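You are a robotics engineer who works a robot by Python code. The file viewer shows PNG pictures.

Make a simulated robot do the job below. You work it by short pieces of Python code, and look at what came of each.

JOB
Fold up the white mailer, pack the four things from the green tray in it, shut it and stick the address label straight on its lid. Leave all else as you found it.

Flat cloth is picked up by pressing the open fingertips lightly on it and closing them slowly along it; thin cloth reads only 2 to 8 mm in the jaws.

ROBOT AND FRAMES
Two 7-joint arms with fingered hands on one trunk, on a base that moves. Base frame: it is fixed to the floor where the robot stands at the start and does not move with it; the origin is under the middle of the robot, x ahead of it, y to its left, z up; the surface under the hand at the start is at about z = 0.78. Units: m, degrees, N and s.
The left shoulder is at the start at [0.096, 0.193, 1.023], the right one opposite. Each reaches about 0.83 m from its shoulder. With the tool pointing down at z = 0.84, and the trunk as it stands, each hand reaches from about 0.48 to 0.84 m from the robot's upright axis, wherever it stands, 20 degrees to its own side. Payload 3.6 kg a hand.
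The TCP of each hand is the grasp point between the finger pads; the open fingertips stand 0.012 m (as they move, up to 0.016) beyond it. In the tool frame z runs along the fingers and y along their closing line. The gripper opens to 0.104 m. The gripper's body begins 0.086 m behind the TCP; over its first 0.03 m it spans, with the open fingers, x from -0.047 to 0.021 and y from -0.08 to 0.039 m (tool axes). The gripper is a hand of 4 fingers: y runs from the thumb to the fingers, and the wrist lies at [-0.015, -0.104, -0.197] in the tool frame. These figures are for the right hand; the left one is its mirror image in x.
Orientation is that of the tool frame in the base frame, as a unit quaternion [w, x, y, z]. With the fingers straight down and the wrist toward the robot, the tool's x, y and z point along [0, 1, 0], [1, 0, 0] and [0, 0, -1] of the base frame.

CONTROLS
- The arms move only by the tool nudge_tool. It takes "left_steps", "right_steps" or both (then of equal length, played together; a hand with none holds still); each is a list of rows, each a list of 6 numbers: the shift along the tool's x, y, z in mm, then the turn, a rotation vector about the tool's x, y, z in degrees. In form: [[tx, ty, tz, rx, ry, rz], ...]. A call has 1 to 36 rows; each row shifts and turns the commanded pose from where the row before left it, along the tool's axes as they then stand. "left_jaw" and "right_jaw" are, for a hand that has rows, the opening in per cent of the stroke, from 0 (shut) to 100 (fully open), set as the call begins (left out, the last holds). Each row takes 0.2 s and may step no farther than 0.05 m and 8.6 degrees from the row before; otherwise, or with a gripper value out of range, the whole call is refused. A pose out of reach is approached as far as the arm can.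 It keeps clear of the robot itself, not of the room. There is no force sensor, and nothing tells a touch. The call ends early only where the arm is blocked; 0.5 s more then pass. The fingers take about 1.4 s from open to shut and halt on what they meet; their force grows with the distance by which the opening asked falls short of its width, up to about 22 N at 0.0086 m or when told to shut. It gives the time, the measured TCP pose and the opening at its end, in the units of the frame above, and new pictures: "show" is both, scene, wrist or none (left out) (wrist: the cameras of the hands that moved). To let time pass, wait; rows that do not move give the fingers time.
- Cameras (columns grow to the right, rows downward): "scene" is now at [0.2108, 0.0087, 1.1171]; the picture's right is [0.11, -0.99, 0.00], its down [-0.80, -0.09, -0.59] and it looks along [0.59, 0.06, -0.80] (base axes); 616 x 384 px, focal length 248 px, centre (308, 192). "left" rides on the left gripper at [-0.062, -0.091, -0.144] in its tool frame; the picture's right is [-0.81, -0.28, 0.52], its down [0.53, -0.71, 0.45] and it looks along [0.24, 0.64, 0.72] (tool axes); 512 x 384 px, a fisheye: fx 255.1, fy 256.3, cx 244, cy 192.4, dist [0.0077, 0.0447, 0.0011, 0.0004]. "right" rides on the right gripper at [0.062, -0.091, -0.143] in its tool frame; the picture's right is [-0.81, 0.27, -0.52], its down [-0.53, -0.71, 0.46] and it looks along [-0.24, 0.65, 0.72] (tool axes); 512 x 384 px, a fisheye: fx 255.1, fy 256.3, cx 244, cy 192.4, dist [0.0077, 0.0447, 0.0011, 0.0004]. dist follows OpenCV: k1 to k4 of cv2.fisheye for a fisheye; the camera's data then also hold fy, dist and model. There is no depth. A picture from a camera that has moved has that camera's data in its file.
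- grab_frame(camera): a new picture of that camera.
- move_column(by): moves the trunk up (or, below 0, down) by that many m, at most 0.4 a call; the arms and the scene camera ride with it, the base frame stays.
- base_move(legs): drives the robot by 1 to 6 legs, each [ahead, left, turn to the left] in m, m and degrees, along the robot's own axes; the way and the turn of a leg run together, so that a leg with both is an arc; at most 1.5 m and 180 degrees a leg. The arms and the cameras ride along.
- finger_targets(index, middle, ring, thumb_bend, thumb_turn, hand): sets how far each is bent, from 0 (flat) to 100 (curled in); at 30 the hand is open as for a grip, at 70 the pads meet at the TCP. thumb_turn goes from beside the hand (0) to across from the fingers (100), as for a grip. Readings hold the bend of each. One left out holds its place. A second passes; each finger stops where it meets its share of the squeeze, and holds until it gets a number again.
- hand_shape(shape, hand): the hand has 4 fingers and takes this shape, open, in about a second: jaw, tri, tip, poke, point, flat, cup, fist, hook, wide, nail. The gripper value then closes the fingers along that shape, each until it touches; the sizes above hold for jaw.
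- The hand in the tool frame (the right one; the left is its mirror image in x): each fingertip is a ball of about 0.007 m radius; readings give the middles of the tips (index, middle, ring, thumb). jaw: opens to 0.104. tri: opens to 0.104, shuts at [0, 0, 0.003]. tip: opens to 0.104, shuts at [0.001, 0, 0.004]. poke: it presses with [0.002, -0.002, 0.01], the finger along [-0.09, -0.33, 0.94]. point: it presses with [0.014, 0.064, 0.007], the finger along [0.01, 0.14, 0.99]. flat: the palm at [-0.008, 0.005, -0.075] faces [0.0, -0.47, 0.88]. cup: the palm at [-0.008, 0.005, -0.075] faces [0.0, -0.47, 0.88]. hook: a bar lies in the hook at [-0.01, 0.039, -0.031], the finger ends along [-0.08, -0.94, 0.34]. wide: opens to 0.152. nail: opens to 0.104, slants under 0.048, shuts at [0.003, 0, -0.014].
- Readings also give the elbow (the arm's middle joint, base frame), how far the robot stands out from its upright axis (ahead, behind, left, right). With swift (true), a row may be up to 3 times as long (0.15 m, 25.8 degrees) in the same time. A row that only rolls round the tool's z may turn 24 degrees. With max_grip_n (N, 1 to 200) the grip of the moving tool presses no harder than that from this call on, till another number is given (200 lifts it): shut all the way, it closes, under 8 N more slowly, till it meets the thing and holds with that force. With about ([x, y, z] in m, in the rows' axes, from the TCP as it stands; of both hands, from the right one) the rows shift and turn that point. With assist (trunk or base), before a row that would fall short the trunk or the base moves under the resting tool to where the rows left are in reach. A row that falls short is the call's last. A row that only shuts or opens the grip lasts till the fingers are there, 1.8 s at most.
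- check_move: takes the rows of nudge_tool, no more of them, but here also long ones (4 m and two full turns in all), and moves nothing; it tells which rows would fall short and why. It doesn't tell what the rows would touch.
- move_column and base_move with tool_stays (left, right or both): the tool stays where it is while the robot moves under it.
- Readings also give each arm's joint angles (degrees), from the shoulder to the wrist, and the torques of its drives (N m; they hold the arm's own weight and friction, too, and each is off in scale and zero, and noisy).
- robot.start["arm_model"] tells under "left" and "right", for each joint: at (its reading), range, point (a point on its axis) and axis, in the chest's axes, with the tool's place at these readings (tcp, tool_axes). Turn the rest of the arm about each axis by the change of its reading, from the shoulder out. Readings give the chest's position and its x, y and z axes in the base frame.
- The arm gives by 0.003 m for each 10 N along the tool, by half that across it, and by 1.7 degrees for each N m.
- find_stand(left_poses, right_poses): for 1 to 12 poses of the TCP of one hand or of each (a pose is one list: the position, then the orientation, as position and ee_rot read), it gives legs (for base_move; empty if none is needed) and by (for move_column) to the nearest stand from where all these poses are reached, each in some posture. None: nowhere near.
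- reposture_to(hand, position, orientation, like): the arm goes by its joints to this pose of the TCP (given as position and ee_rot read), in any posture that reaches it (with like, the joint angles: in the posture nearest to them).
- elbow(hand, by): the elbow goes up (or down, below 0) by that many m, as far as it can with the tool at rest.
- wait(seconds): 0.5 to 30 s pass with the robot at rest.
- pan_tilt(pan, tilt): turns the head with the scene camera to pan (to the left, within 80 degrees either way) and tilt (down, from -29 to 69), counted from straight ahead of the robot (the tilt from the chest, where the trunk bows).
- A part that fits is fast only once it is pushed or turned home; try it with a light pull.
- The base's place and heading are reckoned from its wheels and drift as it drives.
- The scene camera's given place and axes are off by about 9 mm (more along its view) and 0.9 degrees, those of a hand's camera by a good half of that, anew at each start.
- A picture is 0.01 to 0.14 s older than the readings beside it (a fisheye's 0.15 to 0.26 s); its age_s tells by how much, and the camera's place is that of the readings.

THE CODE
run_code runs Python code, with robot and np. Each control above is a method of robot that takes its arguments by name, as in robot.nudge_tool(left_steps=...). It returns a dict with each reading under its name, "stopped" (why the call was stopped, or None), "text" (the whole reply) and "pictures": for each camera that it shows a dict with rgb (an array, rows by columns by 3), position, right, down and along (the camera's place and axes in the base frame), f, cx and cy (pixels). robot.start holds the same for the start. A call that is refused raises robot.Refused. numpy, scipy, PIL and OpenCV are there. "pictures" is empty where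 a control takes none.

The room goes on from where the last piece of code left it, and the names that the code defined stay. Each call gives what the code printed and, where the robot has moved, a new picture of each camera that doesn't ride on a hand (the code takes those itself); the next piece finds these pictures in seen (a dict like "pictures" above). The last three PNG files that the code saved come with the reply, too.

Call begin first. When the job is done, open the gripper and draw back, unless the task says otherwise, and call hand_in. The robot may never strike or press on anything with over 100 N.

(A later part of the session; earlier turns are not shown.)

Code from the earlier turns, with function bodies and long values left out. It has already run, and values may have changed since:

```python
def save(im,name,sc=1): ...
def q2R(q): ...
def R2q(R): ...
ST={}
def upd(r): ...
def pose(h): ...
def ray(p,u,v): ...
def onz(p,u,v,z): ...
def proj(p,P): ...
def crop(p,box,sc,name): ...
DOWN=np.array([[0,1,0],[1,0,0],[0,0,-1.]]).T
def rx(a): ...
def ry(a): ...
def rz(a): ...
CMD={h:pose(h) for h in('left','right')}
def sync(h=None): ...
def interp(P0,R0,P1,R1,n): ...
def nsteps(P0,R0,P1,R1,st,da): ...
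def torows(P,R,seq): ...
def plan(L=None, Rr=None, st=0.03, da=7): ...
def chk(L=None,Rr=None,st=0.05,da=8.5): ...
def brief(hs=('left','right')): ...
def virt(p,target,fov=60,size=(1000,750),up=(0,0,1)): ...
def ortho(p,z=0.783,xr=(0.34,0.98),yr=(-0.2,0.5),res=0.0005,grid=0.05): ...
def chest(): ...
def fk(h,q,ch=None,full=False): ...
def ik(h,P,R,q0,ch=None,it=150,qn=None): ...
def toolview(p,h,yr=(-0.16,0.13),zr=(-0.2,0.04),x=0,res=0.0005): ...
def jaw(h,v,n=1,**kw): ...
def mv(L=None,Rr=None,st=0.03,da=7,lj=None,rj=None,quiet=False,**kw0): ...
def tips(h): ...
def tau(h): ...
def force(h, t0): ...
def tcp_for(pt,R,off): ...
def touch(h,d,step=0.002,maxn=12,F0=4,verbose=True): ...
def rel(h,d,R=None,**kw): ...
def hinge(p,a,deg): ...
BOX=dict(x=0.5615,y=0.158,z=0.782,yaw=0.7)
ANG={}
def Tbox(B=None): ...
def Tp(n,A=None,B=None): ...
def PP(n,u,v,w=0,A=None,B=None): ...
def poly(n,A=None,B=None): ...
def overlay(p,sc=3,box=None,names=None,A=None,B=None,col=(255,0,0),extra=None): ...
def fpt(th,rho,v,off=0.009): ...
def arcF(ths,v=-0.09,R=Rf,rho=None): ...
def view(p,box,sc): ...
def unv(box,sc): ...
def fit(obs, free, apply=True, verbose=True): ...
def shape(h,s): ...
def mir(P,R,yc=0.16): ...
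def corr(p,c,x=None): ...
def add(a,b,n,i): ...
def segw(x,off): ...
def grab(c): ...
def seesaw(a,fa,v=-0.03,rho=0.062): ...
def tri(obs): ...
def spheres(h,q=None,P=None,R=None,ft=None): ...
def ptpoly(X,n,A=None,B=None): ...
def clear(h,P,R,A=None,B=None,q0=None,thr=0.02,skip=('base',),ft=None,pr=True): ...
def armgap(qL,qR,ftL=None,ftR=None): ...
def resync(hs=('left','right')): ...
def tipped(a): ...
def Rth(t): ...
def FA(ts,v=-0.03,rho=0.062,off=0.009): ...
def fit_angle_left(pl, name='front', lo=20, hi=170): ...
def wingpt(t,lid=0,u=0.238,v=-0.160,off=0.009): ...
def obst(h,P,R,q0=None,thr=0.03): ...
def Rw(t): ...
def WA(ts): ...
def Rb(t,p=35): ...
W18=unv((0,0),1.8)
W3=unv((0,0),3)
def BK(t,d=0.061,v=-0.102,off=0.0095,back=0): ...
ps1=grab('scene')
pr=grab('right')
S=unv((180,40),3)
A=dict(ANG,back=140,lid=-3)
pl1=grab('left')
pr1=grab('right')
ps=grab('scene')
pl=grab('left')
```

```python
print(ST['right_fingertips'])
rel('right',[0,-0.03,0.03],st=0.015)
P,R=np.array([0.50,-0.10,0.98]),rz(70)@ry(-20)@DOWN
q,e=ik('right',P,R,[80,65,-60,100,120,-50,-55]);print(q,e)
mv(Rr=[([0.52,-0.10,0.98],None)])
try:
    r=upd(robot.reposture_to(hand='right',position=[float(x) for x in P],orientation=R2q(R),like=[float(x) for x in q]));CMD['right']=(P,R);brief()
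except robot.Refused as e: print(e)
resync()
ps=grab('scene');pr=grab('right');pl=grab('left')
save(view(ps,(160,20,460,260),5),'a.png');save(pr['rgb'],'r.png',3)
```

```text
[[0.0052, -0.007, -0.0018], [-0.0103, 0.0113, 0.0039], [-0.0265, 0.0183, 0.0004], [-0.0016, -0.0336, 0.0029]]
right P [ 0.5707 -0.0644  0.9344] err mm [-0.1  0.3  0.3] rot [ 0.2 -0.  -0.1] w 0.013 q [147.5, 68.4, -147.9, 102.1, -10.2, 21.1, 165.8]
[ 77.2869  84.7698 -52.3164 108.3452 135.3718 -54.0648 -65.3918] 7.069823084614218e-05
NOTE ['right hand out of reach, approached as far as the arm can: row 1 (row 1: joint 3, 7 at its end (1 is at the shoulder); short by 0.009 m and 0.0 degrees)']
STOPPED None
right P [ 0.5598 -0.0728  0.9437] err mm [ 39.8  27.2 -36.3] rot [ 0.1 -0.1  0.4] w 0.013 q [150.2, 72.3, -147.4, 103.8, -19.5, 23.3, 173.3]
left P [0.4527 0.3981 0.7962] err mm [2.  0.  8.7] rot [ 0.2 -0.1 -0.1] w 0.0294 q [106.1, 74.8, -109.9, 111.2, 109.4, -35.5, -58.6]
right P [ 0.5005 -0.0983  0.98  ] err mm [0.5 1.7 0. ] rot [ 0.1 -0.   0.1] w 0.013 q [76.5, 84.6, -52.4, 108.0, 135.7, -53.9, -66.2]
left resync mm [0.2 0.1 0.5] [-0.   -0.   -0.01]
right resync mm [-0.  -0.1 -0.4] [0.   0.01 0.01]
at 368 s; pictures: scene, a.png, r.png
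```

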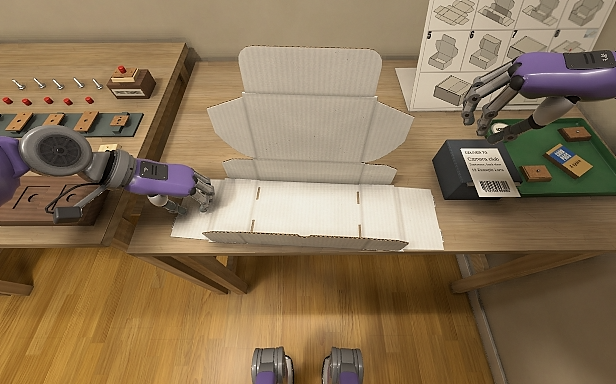

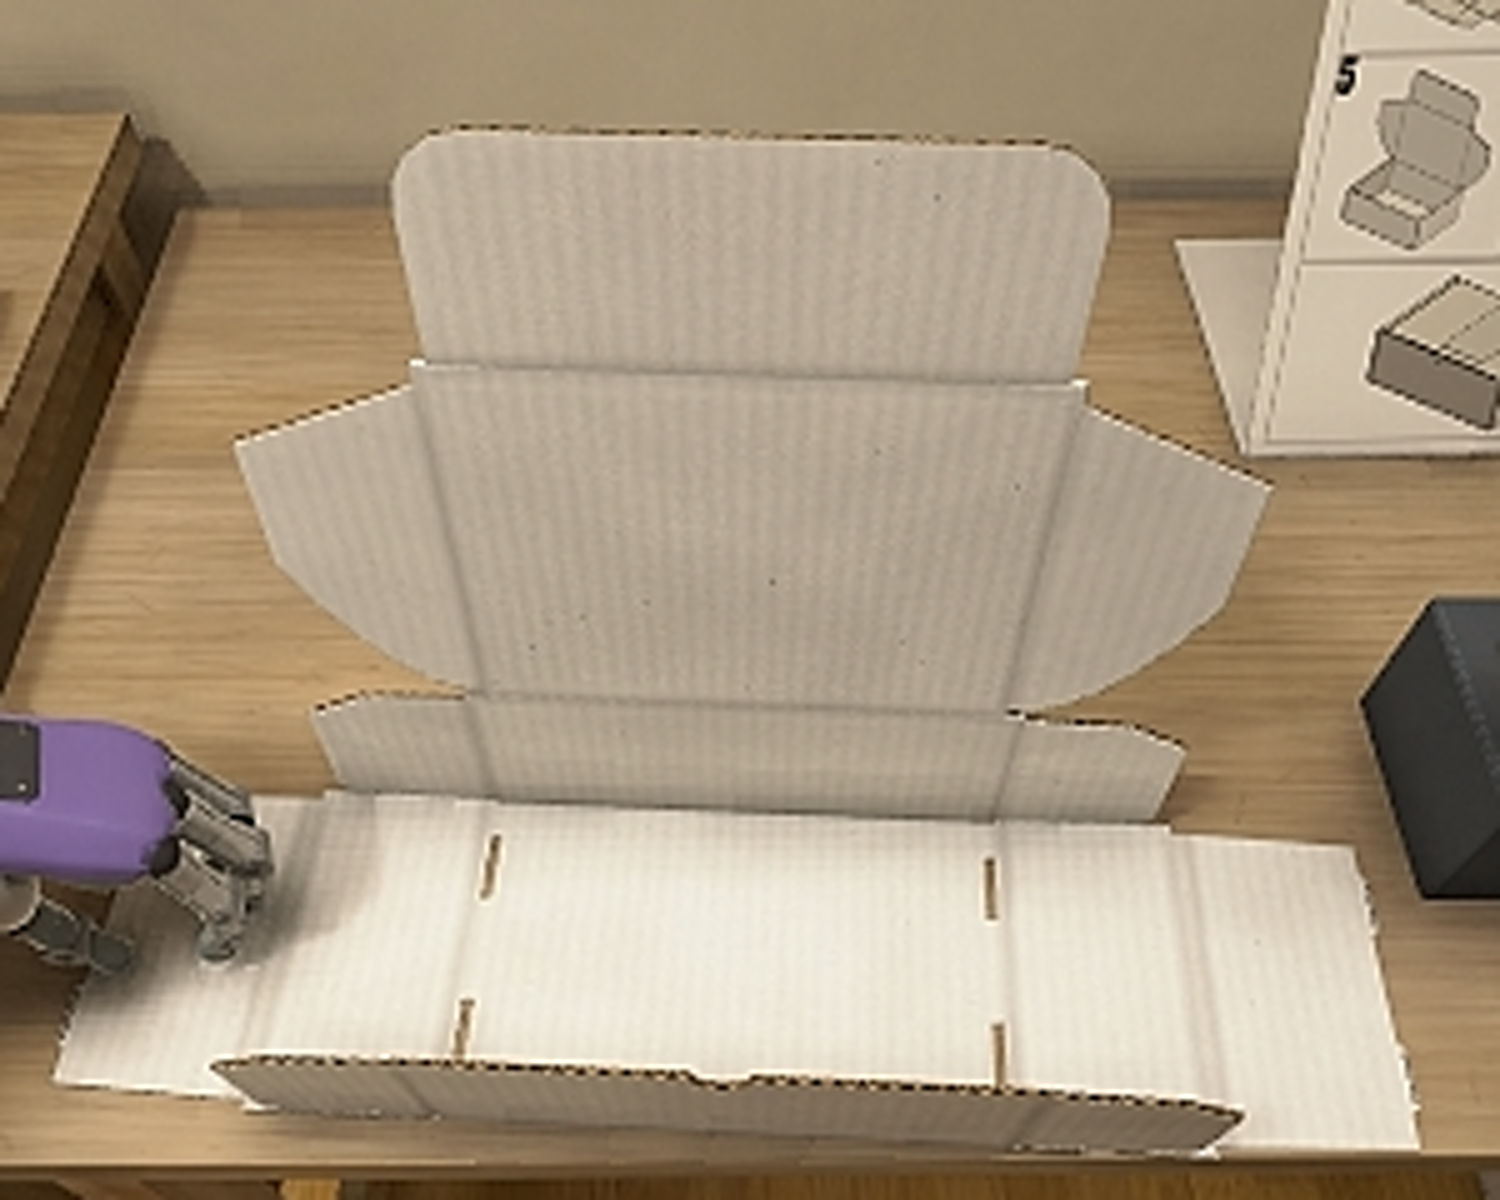

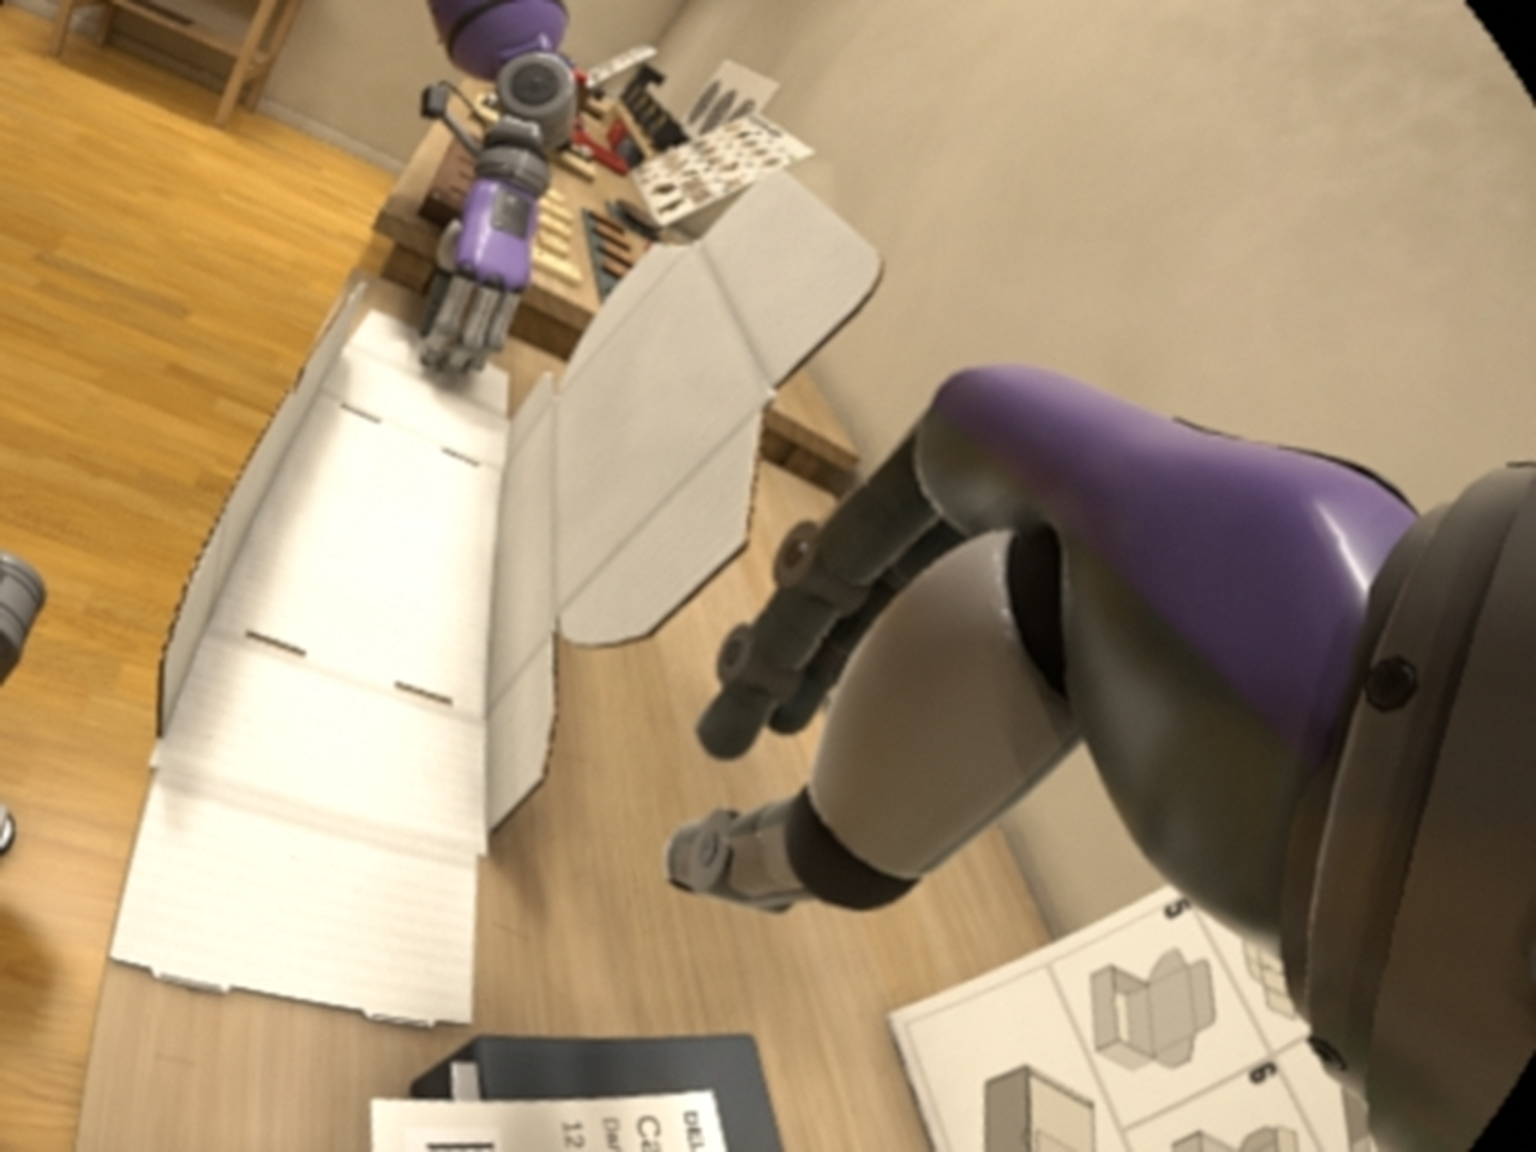

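```python
S=unv((160,20),5)
BOX.update(z=0.7815,yaw=-3,x=0.45);ANG.update(back=87,lid=-3,wingR=0)
o=[(ps,'wingL',.265,.171,S(234,442)),(ps,'wingR',.265,-.171,S(1273,487)),(ps,'lid',.295,.105,S(411,360)),(ps,'lid',.295,-.105,S(1087,381)),(ps,'bearL',.132,.183,S(313,710)),(ps,'bearR',.132,-.183,S(1188,746)),
(ps,'fearL',-.132,.183,S(209,1064)),(ps,'fearR',-.132,-.183,S(1245,1114)),(ps,'inR',-.068,-.271,S(1420,1149)),(ps,'inR',.068,-.271,S(1353,848)),(ps,'inL',-.068,.271,S(52,1080)),
(ps,'base',.054,.109,S(497,836)),(ps,'base',.023,.109,S(485,899)),(ps,'base',.054,-.109,S(989,857)),(ps,'base',.023,-.109,S(992,920)),
(pr,'inR',-.068,-.271,W3(111,958)),(pr,'inR',.068,-.271,W3(472,1024)),(pr,'base',-.054,-.109,W3(247,634)),(pr,'base',.054,-.109,W3(452,700)),(pr,'bearR',.132,-.183,W3(544,777)),(pr,'wingR',.265,-.171,W3(747,543)),(pr,'lid',.295,-.105,W3(775,396)),(pr,'fearR',-.132,-.183,W3(162,660)),(pr,'fearL',-.132,.183,W3(365,285)),(pr,'bearL',.132,.183,W3(551,373))]
fit(o,['x','y','yaw','back','lid','front','wingR','bearR','fearR'])
shape('right','poke');print(ST['right_fingertips'])
MM=np.diag([1,-1,1.]);MX=np.diag([-1,1,1.])
def BW(p): return (Tbox()@np.r_[p,1])[:3]
def side(s,p,R):
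    # p,R: pose for the right hand in the box frame; s=+1 mirrors it for the left hand
    p=np.array(p,float)
    if s>0: p=MM@p;R=MM@R@MX
    return BW(p),Tbox()[:3,:3]@R
def fr(az,tilt,roll=0):
    # hand from DOWN, fingers tilted forward by tilt, turned to azimuth az
    return rz(az)@rx(roll)@ry(-tilt)@DOWN
PK=np.array([0.002,0.003,0.0035])
def earpose(s,which,phi,r=0.056,z=0.04,off=0.0095,az=None,tilt=None,up=0):
    c,sn=np.cos(np.radians(phi)),np.sin(np.radians(phi));k=1 if which=='b' else -1
    H=np.array([k*0.0765,-0.1115,z+up]);d=np.array([-k*sn,-c,0]);n=np.array([k*c,-sn,0])
    if az is None: az=np.interp(phi,[0,60,130],[92,90,65]) if which=='b' else np.interp(phi,[0,60,130],[35,60,80])
    if tilt is None: tilt=np.interp(phi,[0,130],[50,45]) if which=='b' else np.interp(phi,[0,130],[35,35])
    R=fr(az,tilt);return side(s,H+r*d+off*n-R@PK,R)
q0=ST['right_joint angles']
for which in'bf':
  for phi in(0,30,60,90,115,135):
    A=dict(ANG,**{which+'earR':phi})
    if which=='f':A['bearR']=90
    P,R=earpose(-1,which,phi);q0,_=clear('right',P,R,A,thr=0.012,q0=q0,skip=());print(which,phi,obst('right',P,R,q0))
```

```text
{'x': 0.4517, 'y': 0.1603, 'yaw': -2.6166, 'back': 86.8736, 'lid': -3.1487, 'front': 85.2515, 'wingR': 5.2763, 'bearR': 0.4872, 'fearR': 0.0321} res px [0.8 0.7 1.3 1.5 1.5 0.9 1.5 1.5 0.7 0.8 0.6 0.8 0.4 1.1 0.9 1.  1.5 2.3 3.  2.5 2.5 3.  0.8 2.9 3.1]
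[[0.001, 0.0067, 0.0048], [-0.009, -0.0028, -0.0453], [-0.0249, -0.0075, -0.0507], [0.0107, 0.0006, -0.0367]]
right ik 0.0001 [  66.   47.  -56.   60.  155.  -81. -113.] {'index-bearR': 0, 'thumb-bearR': 10}
b 0 {'fore-block': -19, 'fore3-block': -22, 'wrist-block': -41, 'cuff-block': -34, 'cam-block': -25, 'camarm-block': -15, 'palm-block': -7, 'thumb0-block': 28}
right ik 0.0001 [  60.   53.  -55.   72.  156.  -74. -113.] {'index-bearR': 0}
b 30 {'fore-block': -7, 'fore3-block': -17, 'wrist-block': -36, 'cuff-block': -31, 'cam-block': -17, 'camarm-block': -15, 'palm-block': -2}
right ik 0.0000 [  56.   57.  -55.   82.  156.  -66. -113.] {'index-bearR': -2}
b 60 {'fore-block': 11, 'fore3-block': -13, 'wrist-block': -32, 'cuff-block': -27, 'cam-block': 10, 'camarm-block': -14, 'palm-block': 16}
right ik 0.0000 [  47.   61.  -52.   97.  160.  -46. -116.] {'index-bearR': -2}
b 90 {'fore3-block': 13, 'wrist-block': -26, 'cuff-block': -10, 'camarm-block': 27}
right ik 0.0000 [  41.   61.  -50.  106.  163.  -30. -119.] {'index-bearR': -2}
b 115 {'wrist-block': -2, 'cuff-block': 20}
right ik 0.0000 [  39.   59.  -49.  110.  163.  -21. -120.] {'index-bearR': -2, 'ring-bearR': 10}
b 135 {'wrist-block': 8}
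right ik 0.0002 [ -30.   47.    3.  139.  159.    2. -133.] {'index-fearR': -4}
f 0 {}
right ik 0.0001 [ -19.   63.   -2.  132.  163.   -5. -126.] {'index-fearR': -4}
f 30 {}
right ik 0.0000 [   8.   73.  -24.  124.  161.  -14. -118.] {'index-fearR': -3}
f 60 {}
right ik 0.0000 [  34.   71.  -46.  119.  150.  -19. -106.] {'index-fearR': -1}
f 90 {}
right ik 0.0000 [ 45.  68. -55. 117. 142. -24. -98.] {'index-fearR': 0, 'ring-bearR': 10}
f 115 {}
right ik 0.0000 [ 50.  66. -59. 117. 138. -26. -95.] {'index-fearR': 2, 'ring-bearR': 9, 'thumb-fearR': 11}
f 135 {}
at 369 s; pictures: scene
```

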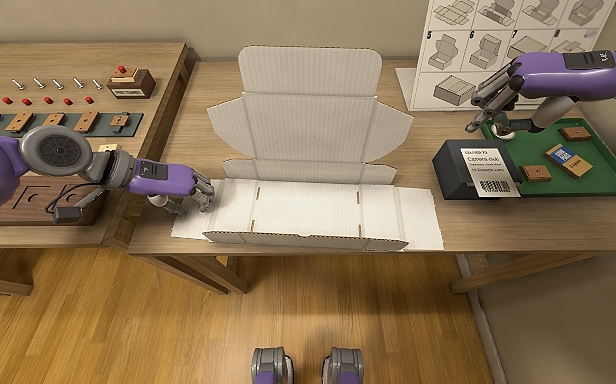

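```python
def earpose(s,which,phi,r=0.057,z=0.042,off=0.0095,up=0,out=0):
    c,sn=np.cos(np.radians(phi)),np.sin(np.radians(phi));k=1 if which=='b' else -1
    H=np.array([k*(0.075+z*0.06),-0.1115-out,z+up]);d=np.array([-k*sn,-c,0]);n=np.array([k*c,-sn,0])
    if which=='b': R=rx(np.interp(phi,[0,130],[42,38]))@ry(-np.interp(phi,[0,60,130],[0,0,20]))@DOWN
    else: R=rz(np.interp(phi,[0,130],[35,60]))@rx(np.interp(phi,[0,130],[0,10]))@ry(-22)@DOWN
    return side(s,H+r*d+off*n-R@PK,R)
q0=ST['right_joint angles']
for which in'bf':
  for phi in(0,30,60,90,115,138):
    A=dict(ANG,**{which+'earR':phi})
    if which=='f':A['bearR']=90
    P,R=earpose(-1,which,phi);q0,_=clear('right',P,R,A,thr=0.012,q0=q0,skip=());print(which,phi,obst('right',P,R,q0))
chk(Rr=[earpose(-1,'b',0,off=0.02,out=0.04,up=0.04)]+[earpose(-1,'b',p) for p in(0,30,60,90,115,138,90,60)]+[earpose(-1,'f',-10,up=0.08)]+[earpose(-1,'f',p) for p in(0,30,60,90,115,138)])
```

```text
right ik 0.0001 [ 62.  72. -66. 115.  47. -17.  74.] {'index-bearR': 5}
b 0 {'cuff-block': 22, 'palm-block': 15}
right ik 0.0001 [ 54.  74. -61. 121.  36. -19.  83.] {'index-bearR': 5}
b 30 {'cuff-block': 26, 'palm-block': 19}
right ik 0.0001 [ 47.  74. -56. 127.  25. -24.  91.] {'index-bearR': 3}
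b 60 {}
right ik 0.0000 [ 33.  67. -47. 133.  -1. -35. 105.] {'index-bearR': 1}
b 90 {}
right ik 0.0000 [ 28.  57. -46. 135. -15. -44. 107.] {'index-bearR': 0}
b 115 {}
right ik 0.0000 [ 28.  50. -47. 133. -22. -48. 105.] {'index-bearR': -1}
b 138 {}
right ik 0.0145 [ 45.  87. -82. 143. -52. -35. 102.] {'index-fearR': -7}
f 0 {}
right ik 0.0000 [ 51.  87. -78. 141. -38. -24.  95.] {'index-fearR': -6}
f 30 {}
right ik 0.0001 [ 59.  83. -78. 135. -18. -15.  79.] {'index-fearR': -6}
f 60 {}
right ik 0.0000 [ 75.  77. -91. 131.   5. -10.  60.] {'index-fearR': -3}
f 90 {}
right ik 0.0002 [  87.   73. -102.  129.   15.   -8.   52.] {'index-fearR': 1, 'ring-bearR': 10, 'thumb-fearR': 10}
f 115 {}
right ik 0.0000 [  89.   69. -105.  130.   17.   -9.   51.] {'index-fearR': 3, 'ring-bearR': 11, 'thumb-fearR': 6}
f 138 {}
right hand would fall short: row 26, 27, 28, 29 (row 26: joint 4 at its end (1 is at the shoulder); short by 0.017 m and 6.0 degrees; another posture of the arm reaches the last pose; with assist the robot looks for a place from which the rows are in reach)
right fingertips at the last pose, as now bent (base frame): [[0.419, 0.089, 0.823], [0.419, 0.056, 0.865], [0.429, 0.043, 0.865], [0.405, 0.073, 0.862]]
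at 369 s; pictures: scene
```

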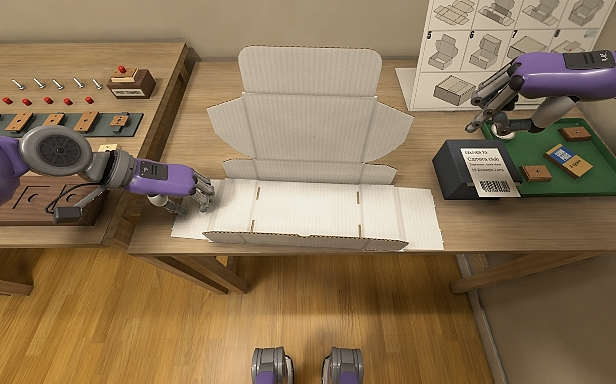

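```python
rel('left',[0,0,0.02],st=0.006);rel('left',[0.0,-0.04,0.10])
r=upd(robot.base_move(legs=[[-0.09,0,0]],tool_stays='both'));print(r['stopped'],ST['robot x, y, heading']);resync()
robot.pan_tilt(pan=0,tilt=52)
def hold(s,u,v,jw=70,az=75,press=0.006):
    # s=+1: left hand holds; v is measured toward that hand's own side
    h='left' if s>0 else 'right';key='L' if s>0 else 'Rr'
    P,R=side(s,[u,-v,0],rz(az)@DOWN);P[2]=0.7945
    mv(**{key:[(P+[0,0,0.10],R)],key[0].lower()+'j':jw},quiet=True)
    mv(**{key:[(P+[0,0,0.008],R)]},quiet=True)
    mv(**{key:[(P-[0,0,press],R)]},st=0.005)
hold(1,0.012,0.035,70,80,0.007)
def FP(t,v=-0.02,rho=0.063,off=0.0095):
    R=Tbox()[:3,:3]@rz(45)@ry(-np.interp(t,[80,130],[35,25]))@DOWN
    return (tcp_for(PP('front',-0.075-rho,v,-off,A={'front':t}),R,PK),R)
for t in(75,100,132):
    qR,_=clear('right',*FP(t),dict(ANG,front=max(t,85)),thr=0.012);print(armgap(ST['left_joint angles'],qR))
clear('left',*pose('left'),dict(ANG,front=130),thr=0.02)
chk(Rr=[(FP(72)[0]+[0,-0.04,0.10],FP(72)[1]),FP(72),FP(100),FP(132)])
ps=grab('scene');pl=grab('left');save(overlay(ps,4,(160,40,460,260)),'a.png');save(overlay(pl,2),'l.png');print(fit_angle_left(pl))
```

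```text
left P [0.4524 0.397  0.8073] err mm [ 1.5 -1.2 -0.7] rot [ 0.1  0.  -0.2] w 0.0299 q [107.2, 76.3, -108.8, 113.0, 108.9, -37.5, -57.0]
left P [0.4462 0.3599 0.9081] err mm [-4.7  1.7  0.1] rot [ 0.2 -0.1 -0.2] w 0.0299 q [120.4, 78.2, -104.5, 124.7, 105.4, -48.3, -38.5]
None [-0.0316, 0.1566, -0.2]
left resync mm [-5.9  0.8 -1. ] [ 0.   0.  -0.3]
right resync mm [-3.2 -0.8  0.6] [ 0.13  0.22 -0.05]
left P [0.4654 0.1947 0.7938] err mm [0.1 0.  6.3] rot [-0.2 -0.4 -0.2] w 0.0736 q [105.7, 35.3, -104.8, 89.1, 105.4, -36.5, -42.4]
right ik 0.0001 [ 20.  40. -37. 134.   7. -30.  20.] {}
(81, 'palm', 'ring')
right ik 0.0000 [ 34.  44. -45. 133.   9. -36.  28.] {'index-front': 3}
(57, 'palm', 'ring')
right ik 0.0000 [ 49.  45. -53. 127.  16. -41.  31.] {'index-front': 2}
(26, 'palm', 'middle')
left ik 0.0000 [ 106.   36. -105.   89.  105.  -36.  -42.] {'palm-lid': 19}
right hand would fall short: row 6 (row 6: joint 4 at its end (1 is at the shoulder); short by 0.036 m and 5.0 degrees; another posture of the arm reaches the last pose; with assist the robot looks for a place from which the rows are in reach)
right fingertips at the last pose, as now bent (base frame): [[0.409, 0.141, 0.834], [0.398, 0.115, 0.878], [0.404, 0.099, 0.884], [0.39, 0.129, 0.873]]
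(np.float64(26.767532797497104), np.float64(86.0))
at 379 s; pictures: scene, a.png, l.png
```

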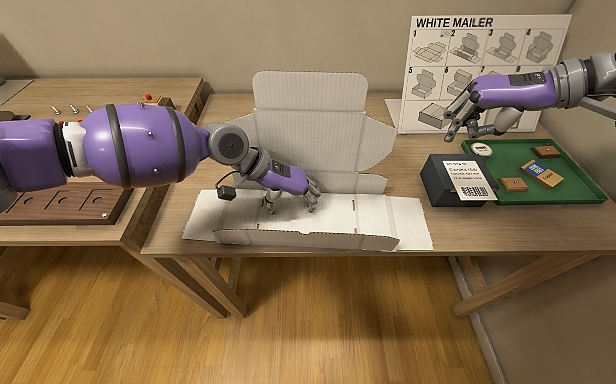

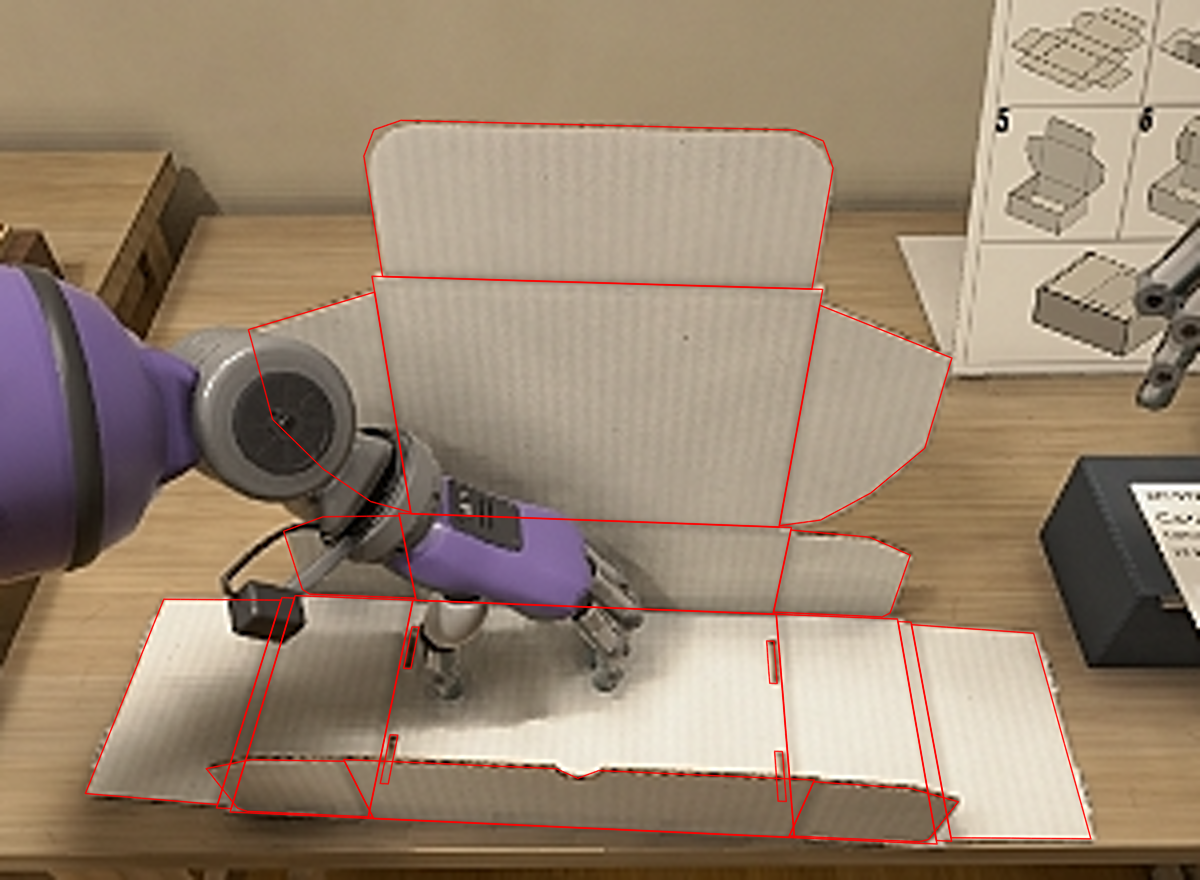

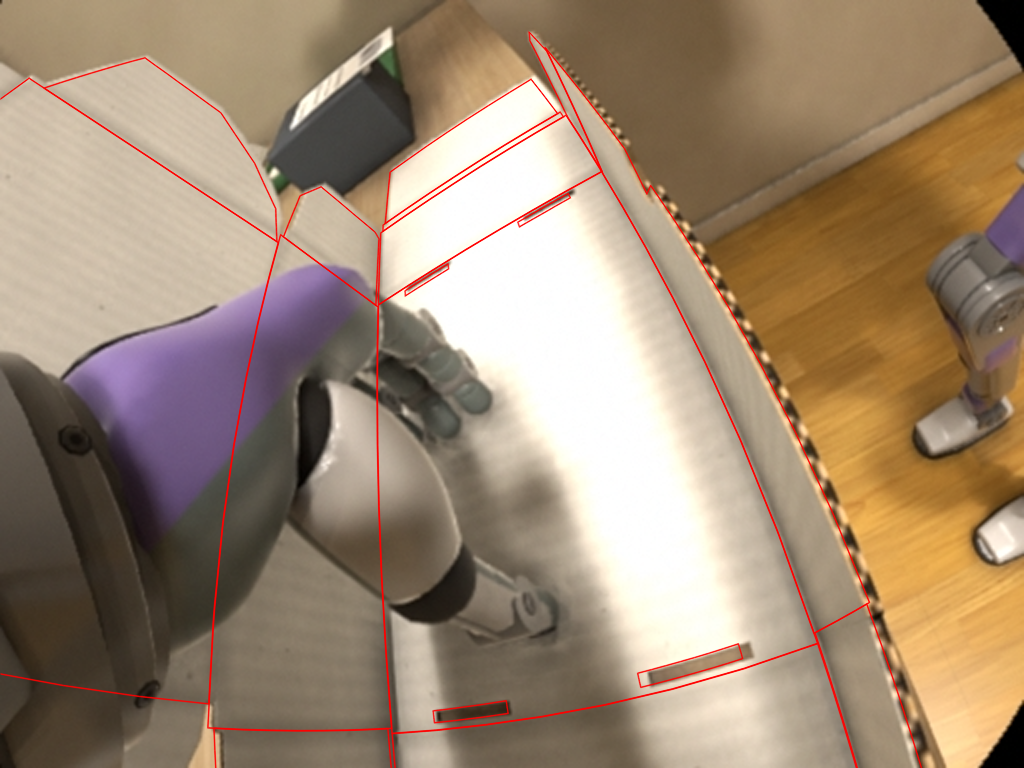

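```python
w=[earpose(-1,'b',0,off=0.02,out=0.05,up=0.09),earpose(-1,'b',0,off=0.018,out=0.02,up=0.02),earpose(-1,'b',0,off=0.014)]
for P,R in w: print(obst('right',P,R));clear('right',P,R,thr=0.012)
r=chk(Rr=w+[earpose(-1,'b',p) for p in(0,30,60,90,115,138)])
if 'every row' in r['text']:
    mv(Rr=w[:2]);mv(Rr=w[2:],st=0.01)
    mv(Rr=[earpose(-1,'b',p) for p in(5,20,35,50)],st=0.008)
    pl1=grab('left');ps1=grab('scene')
    mv(Rr=[earpose(-1,'b',p) for p in(65,80,95)],st=0.008)
    pl=grab('left');ps=grab('scene')
    A1=dict(ANG,bearR=45);A2=dict(ANG,bearR=90)
    save(np.hstack([overlay(pl1,3.5,(60,0,320,220),A=A1),overlay(pl,3.5,(60,0,320,220),A=A2)]),'l.png');save(np.hstack([overlay(ps1,5,(280,100,460,260),A=A1),overlay(ps,5,(280,100,460,260),A=A2)]),'a.png')
```

```text
{}
right ik 0.0000 [ 88.  68. -73.  97.  96. -29.  34.] {}
{'palm-block': 13}
right ik 0.0001 [ 86.  62. -81.  94.  89. -19.  38.] {'index-bearR': 10}
{'cuff-block': 22, 'palm-block': 15}
right ik 0.0001 [ 85.  60. -84.  94.  79. -16.  47.] {'index-bearR': 5}
every row is in reach
right fingertips at the last pose, as now bent (base frame): [[0.479, 0.084, 0.824], [0.455, 0.048, 0.853], [0.449, 0.032, 0.848], [0.459, 0.063, 0.858]]
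right P [ 0.5344 -0.0355  0.8446] err mm [-1.   0.6 -0.2] rot [-0.1 -0.4  0.2] w 0.0 q [80.8, 62.1, -74.0, 94.1, 86.9, -21.1, 37.4]
right P [ 0.5319 -0.017   0.8254] err mm [-0.4 -1.1  0.6] rot [-0.1 -0.4  0.2] w 0.0 q [80.9, 59.7, -77.3, 93.8, 79.4, -18.3, 44.6]
right P [ 0.485  -0.0025  0.825 ] err mm [ 3.6 -2.   0.1] rot [ 0.1 -0.5 -0.3] w 0.0 q [71.5, 64.1, -70.0, 106.8, 53.5, -21.6, 67.7]
right P [0.4603 0.0417 0.8247] err mm [-2.3  1.5  0.2] rot [-0.  -0.1  0.1] w 0.0 q [51.8, 57.5, -54.1, 118.3, 13.2, -34.0, 94.3]
at 389 s; pictures: scene, l.png, a.png
```

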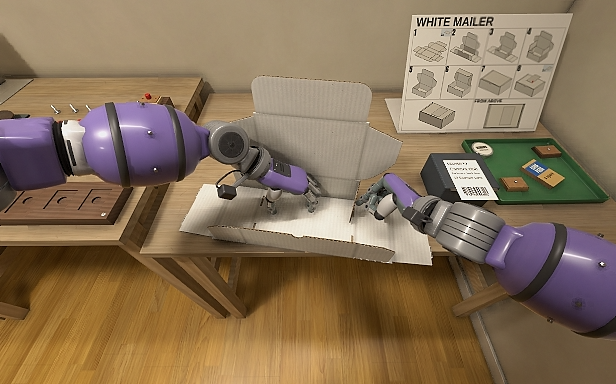

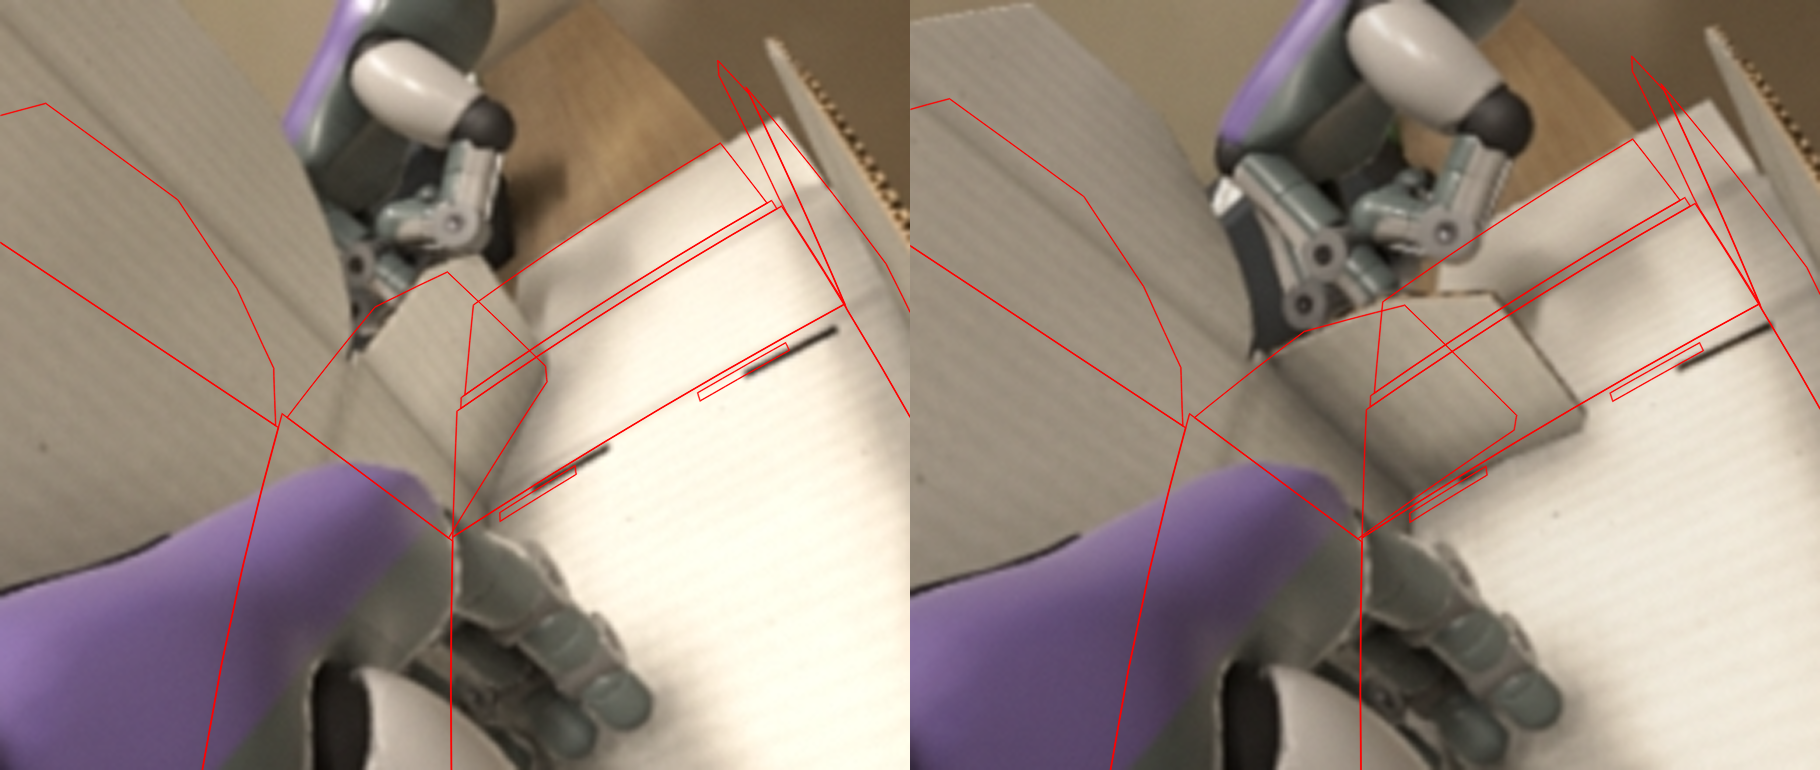

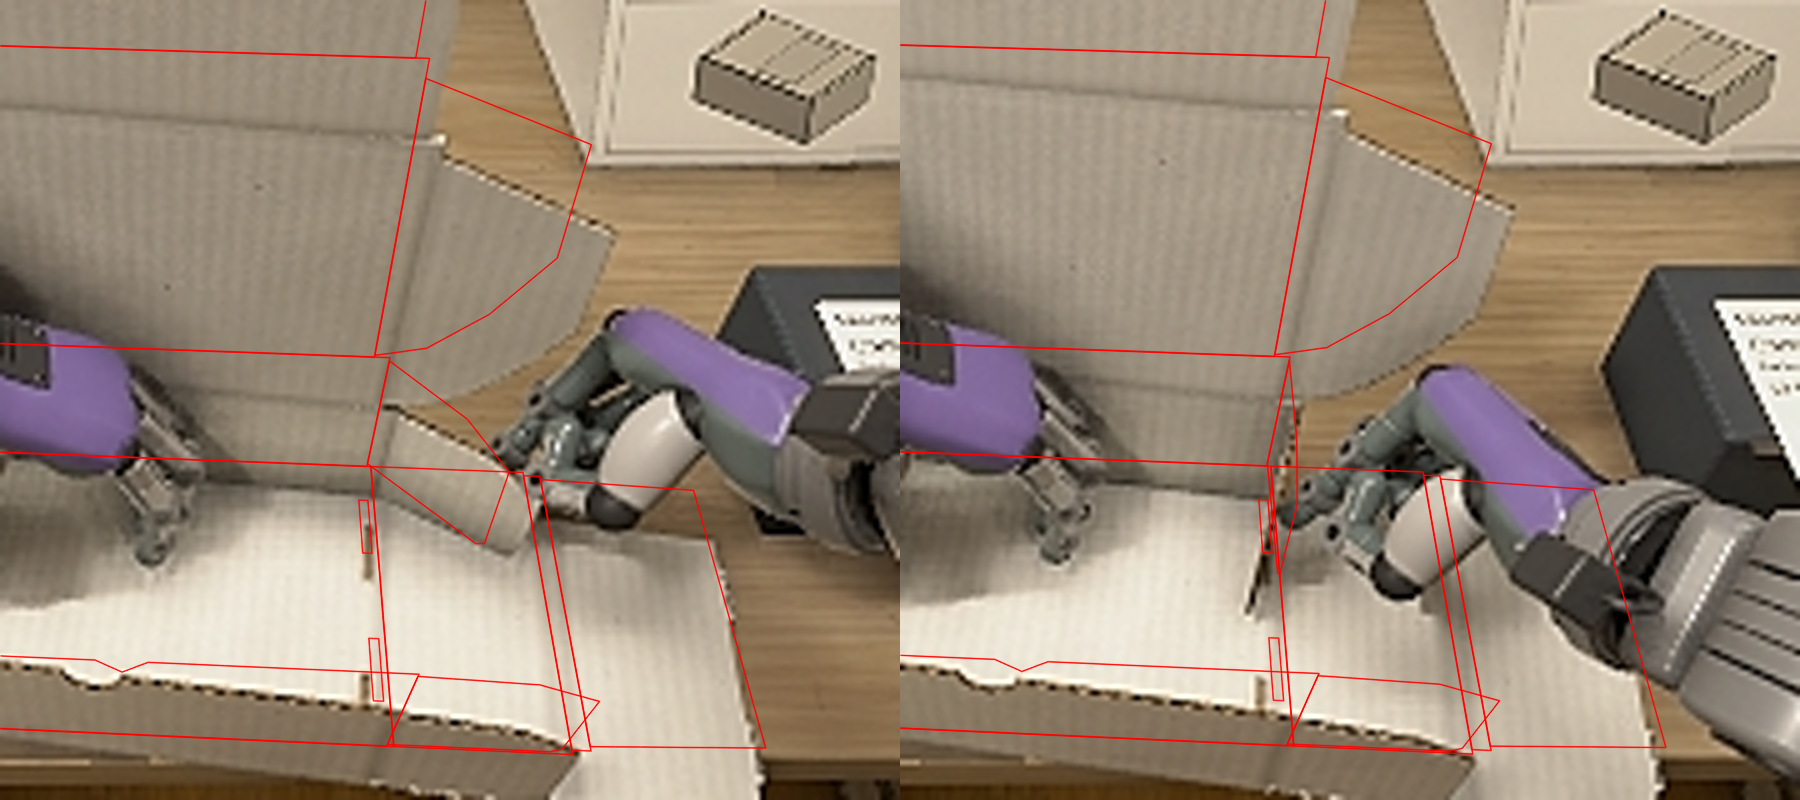

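```python
save(view(ps,(160,60,460,280),5),'a.png');save(pl['rgb'],'l.png',2.5)
```

```text
at 389 s; pictures: a.png, l.png
```

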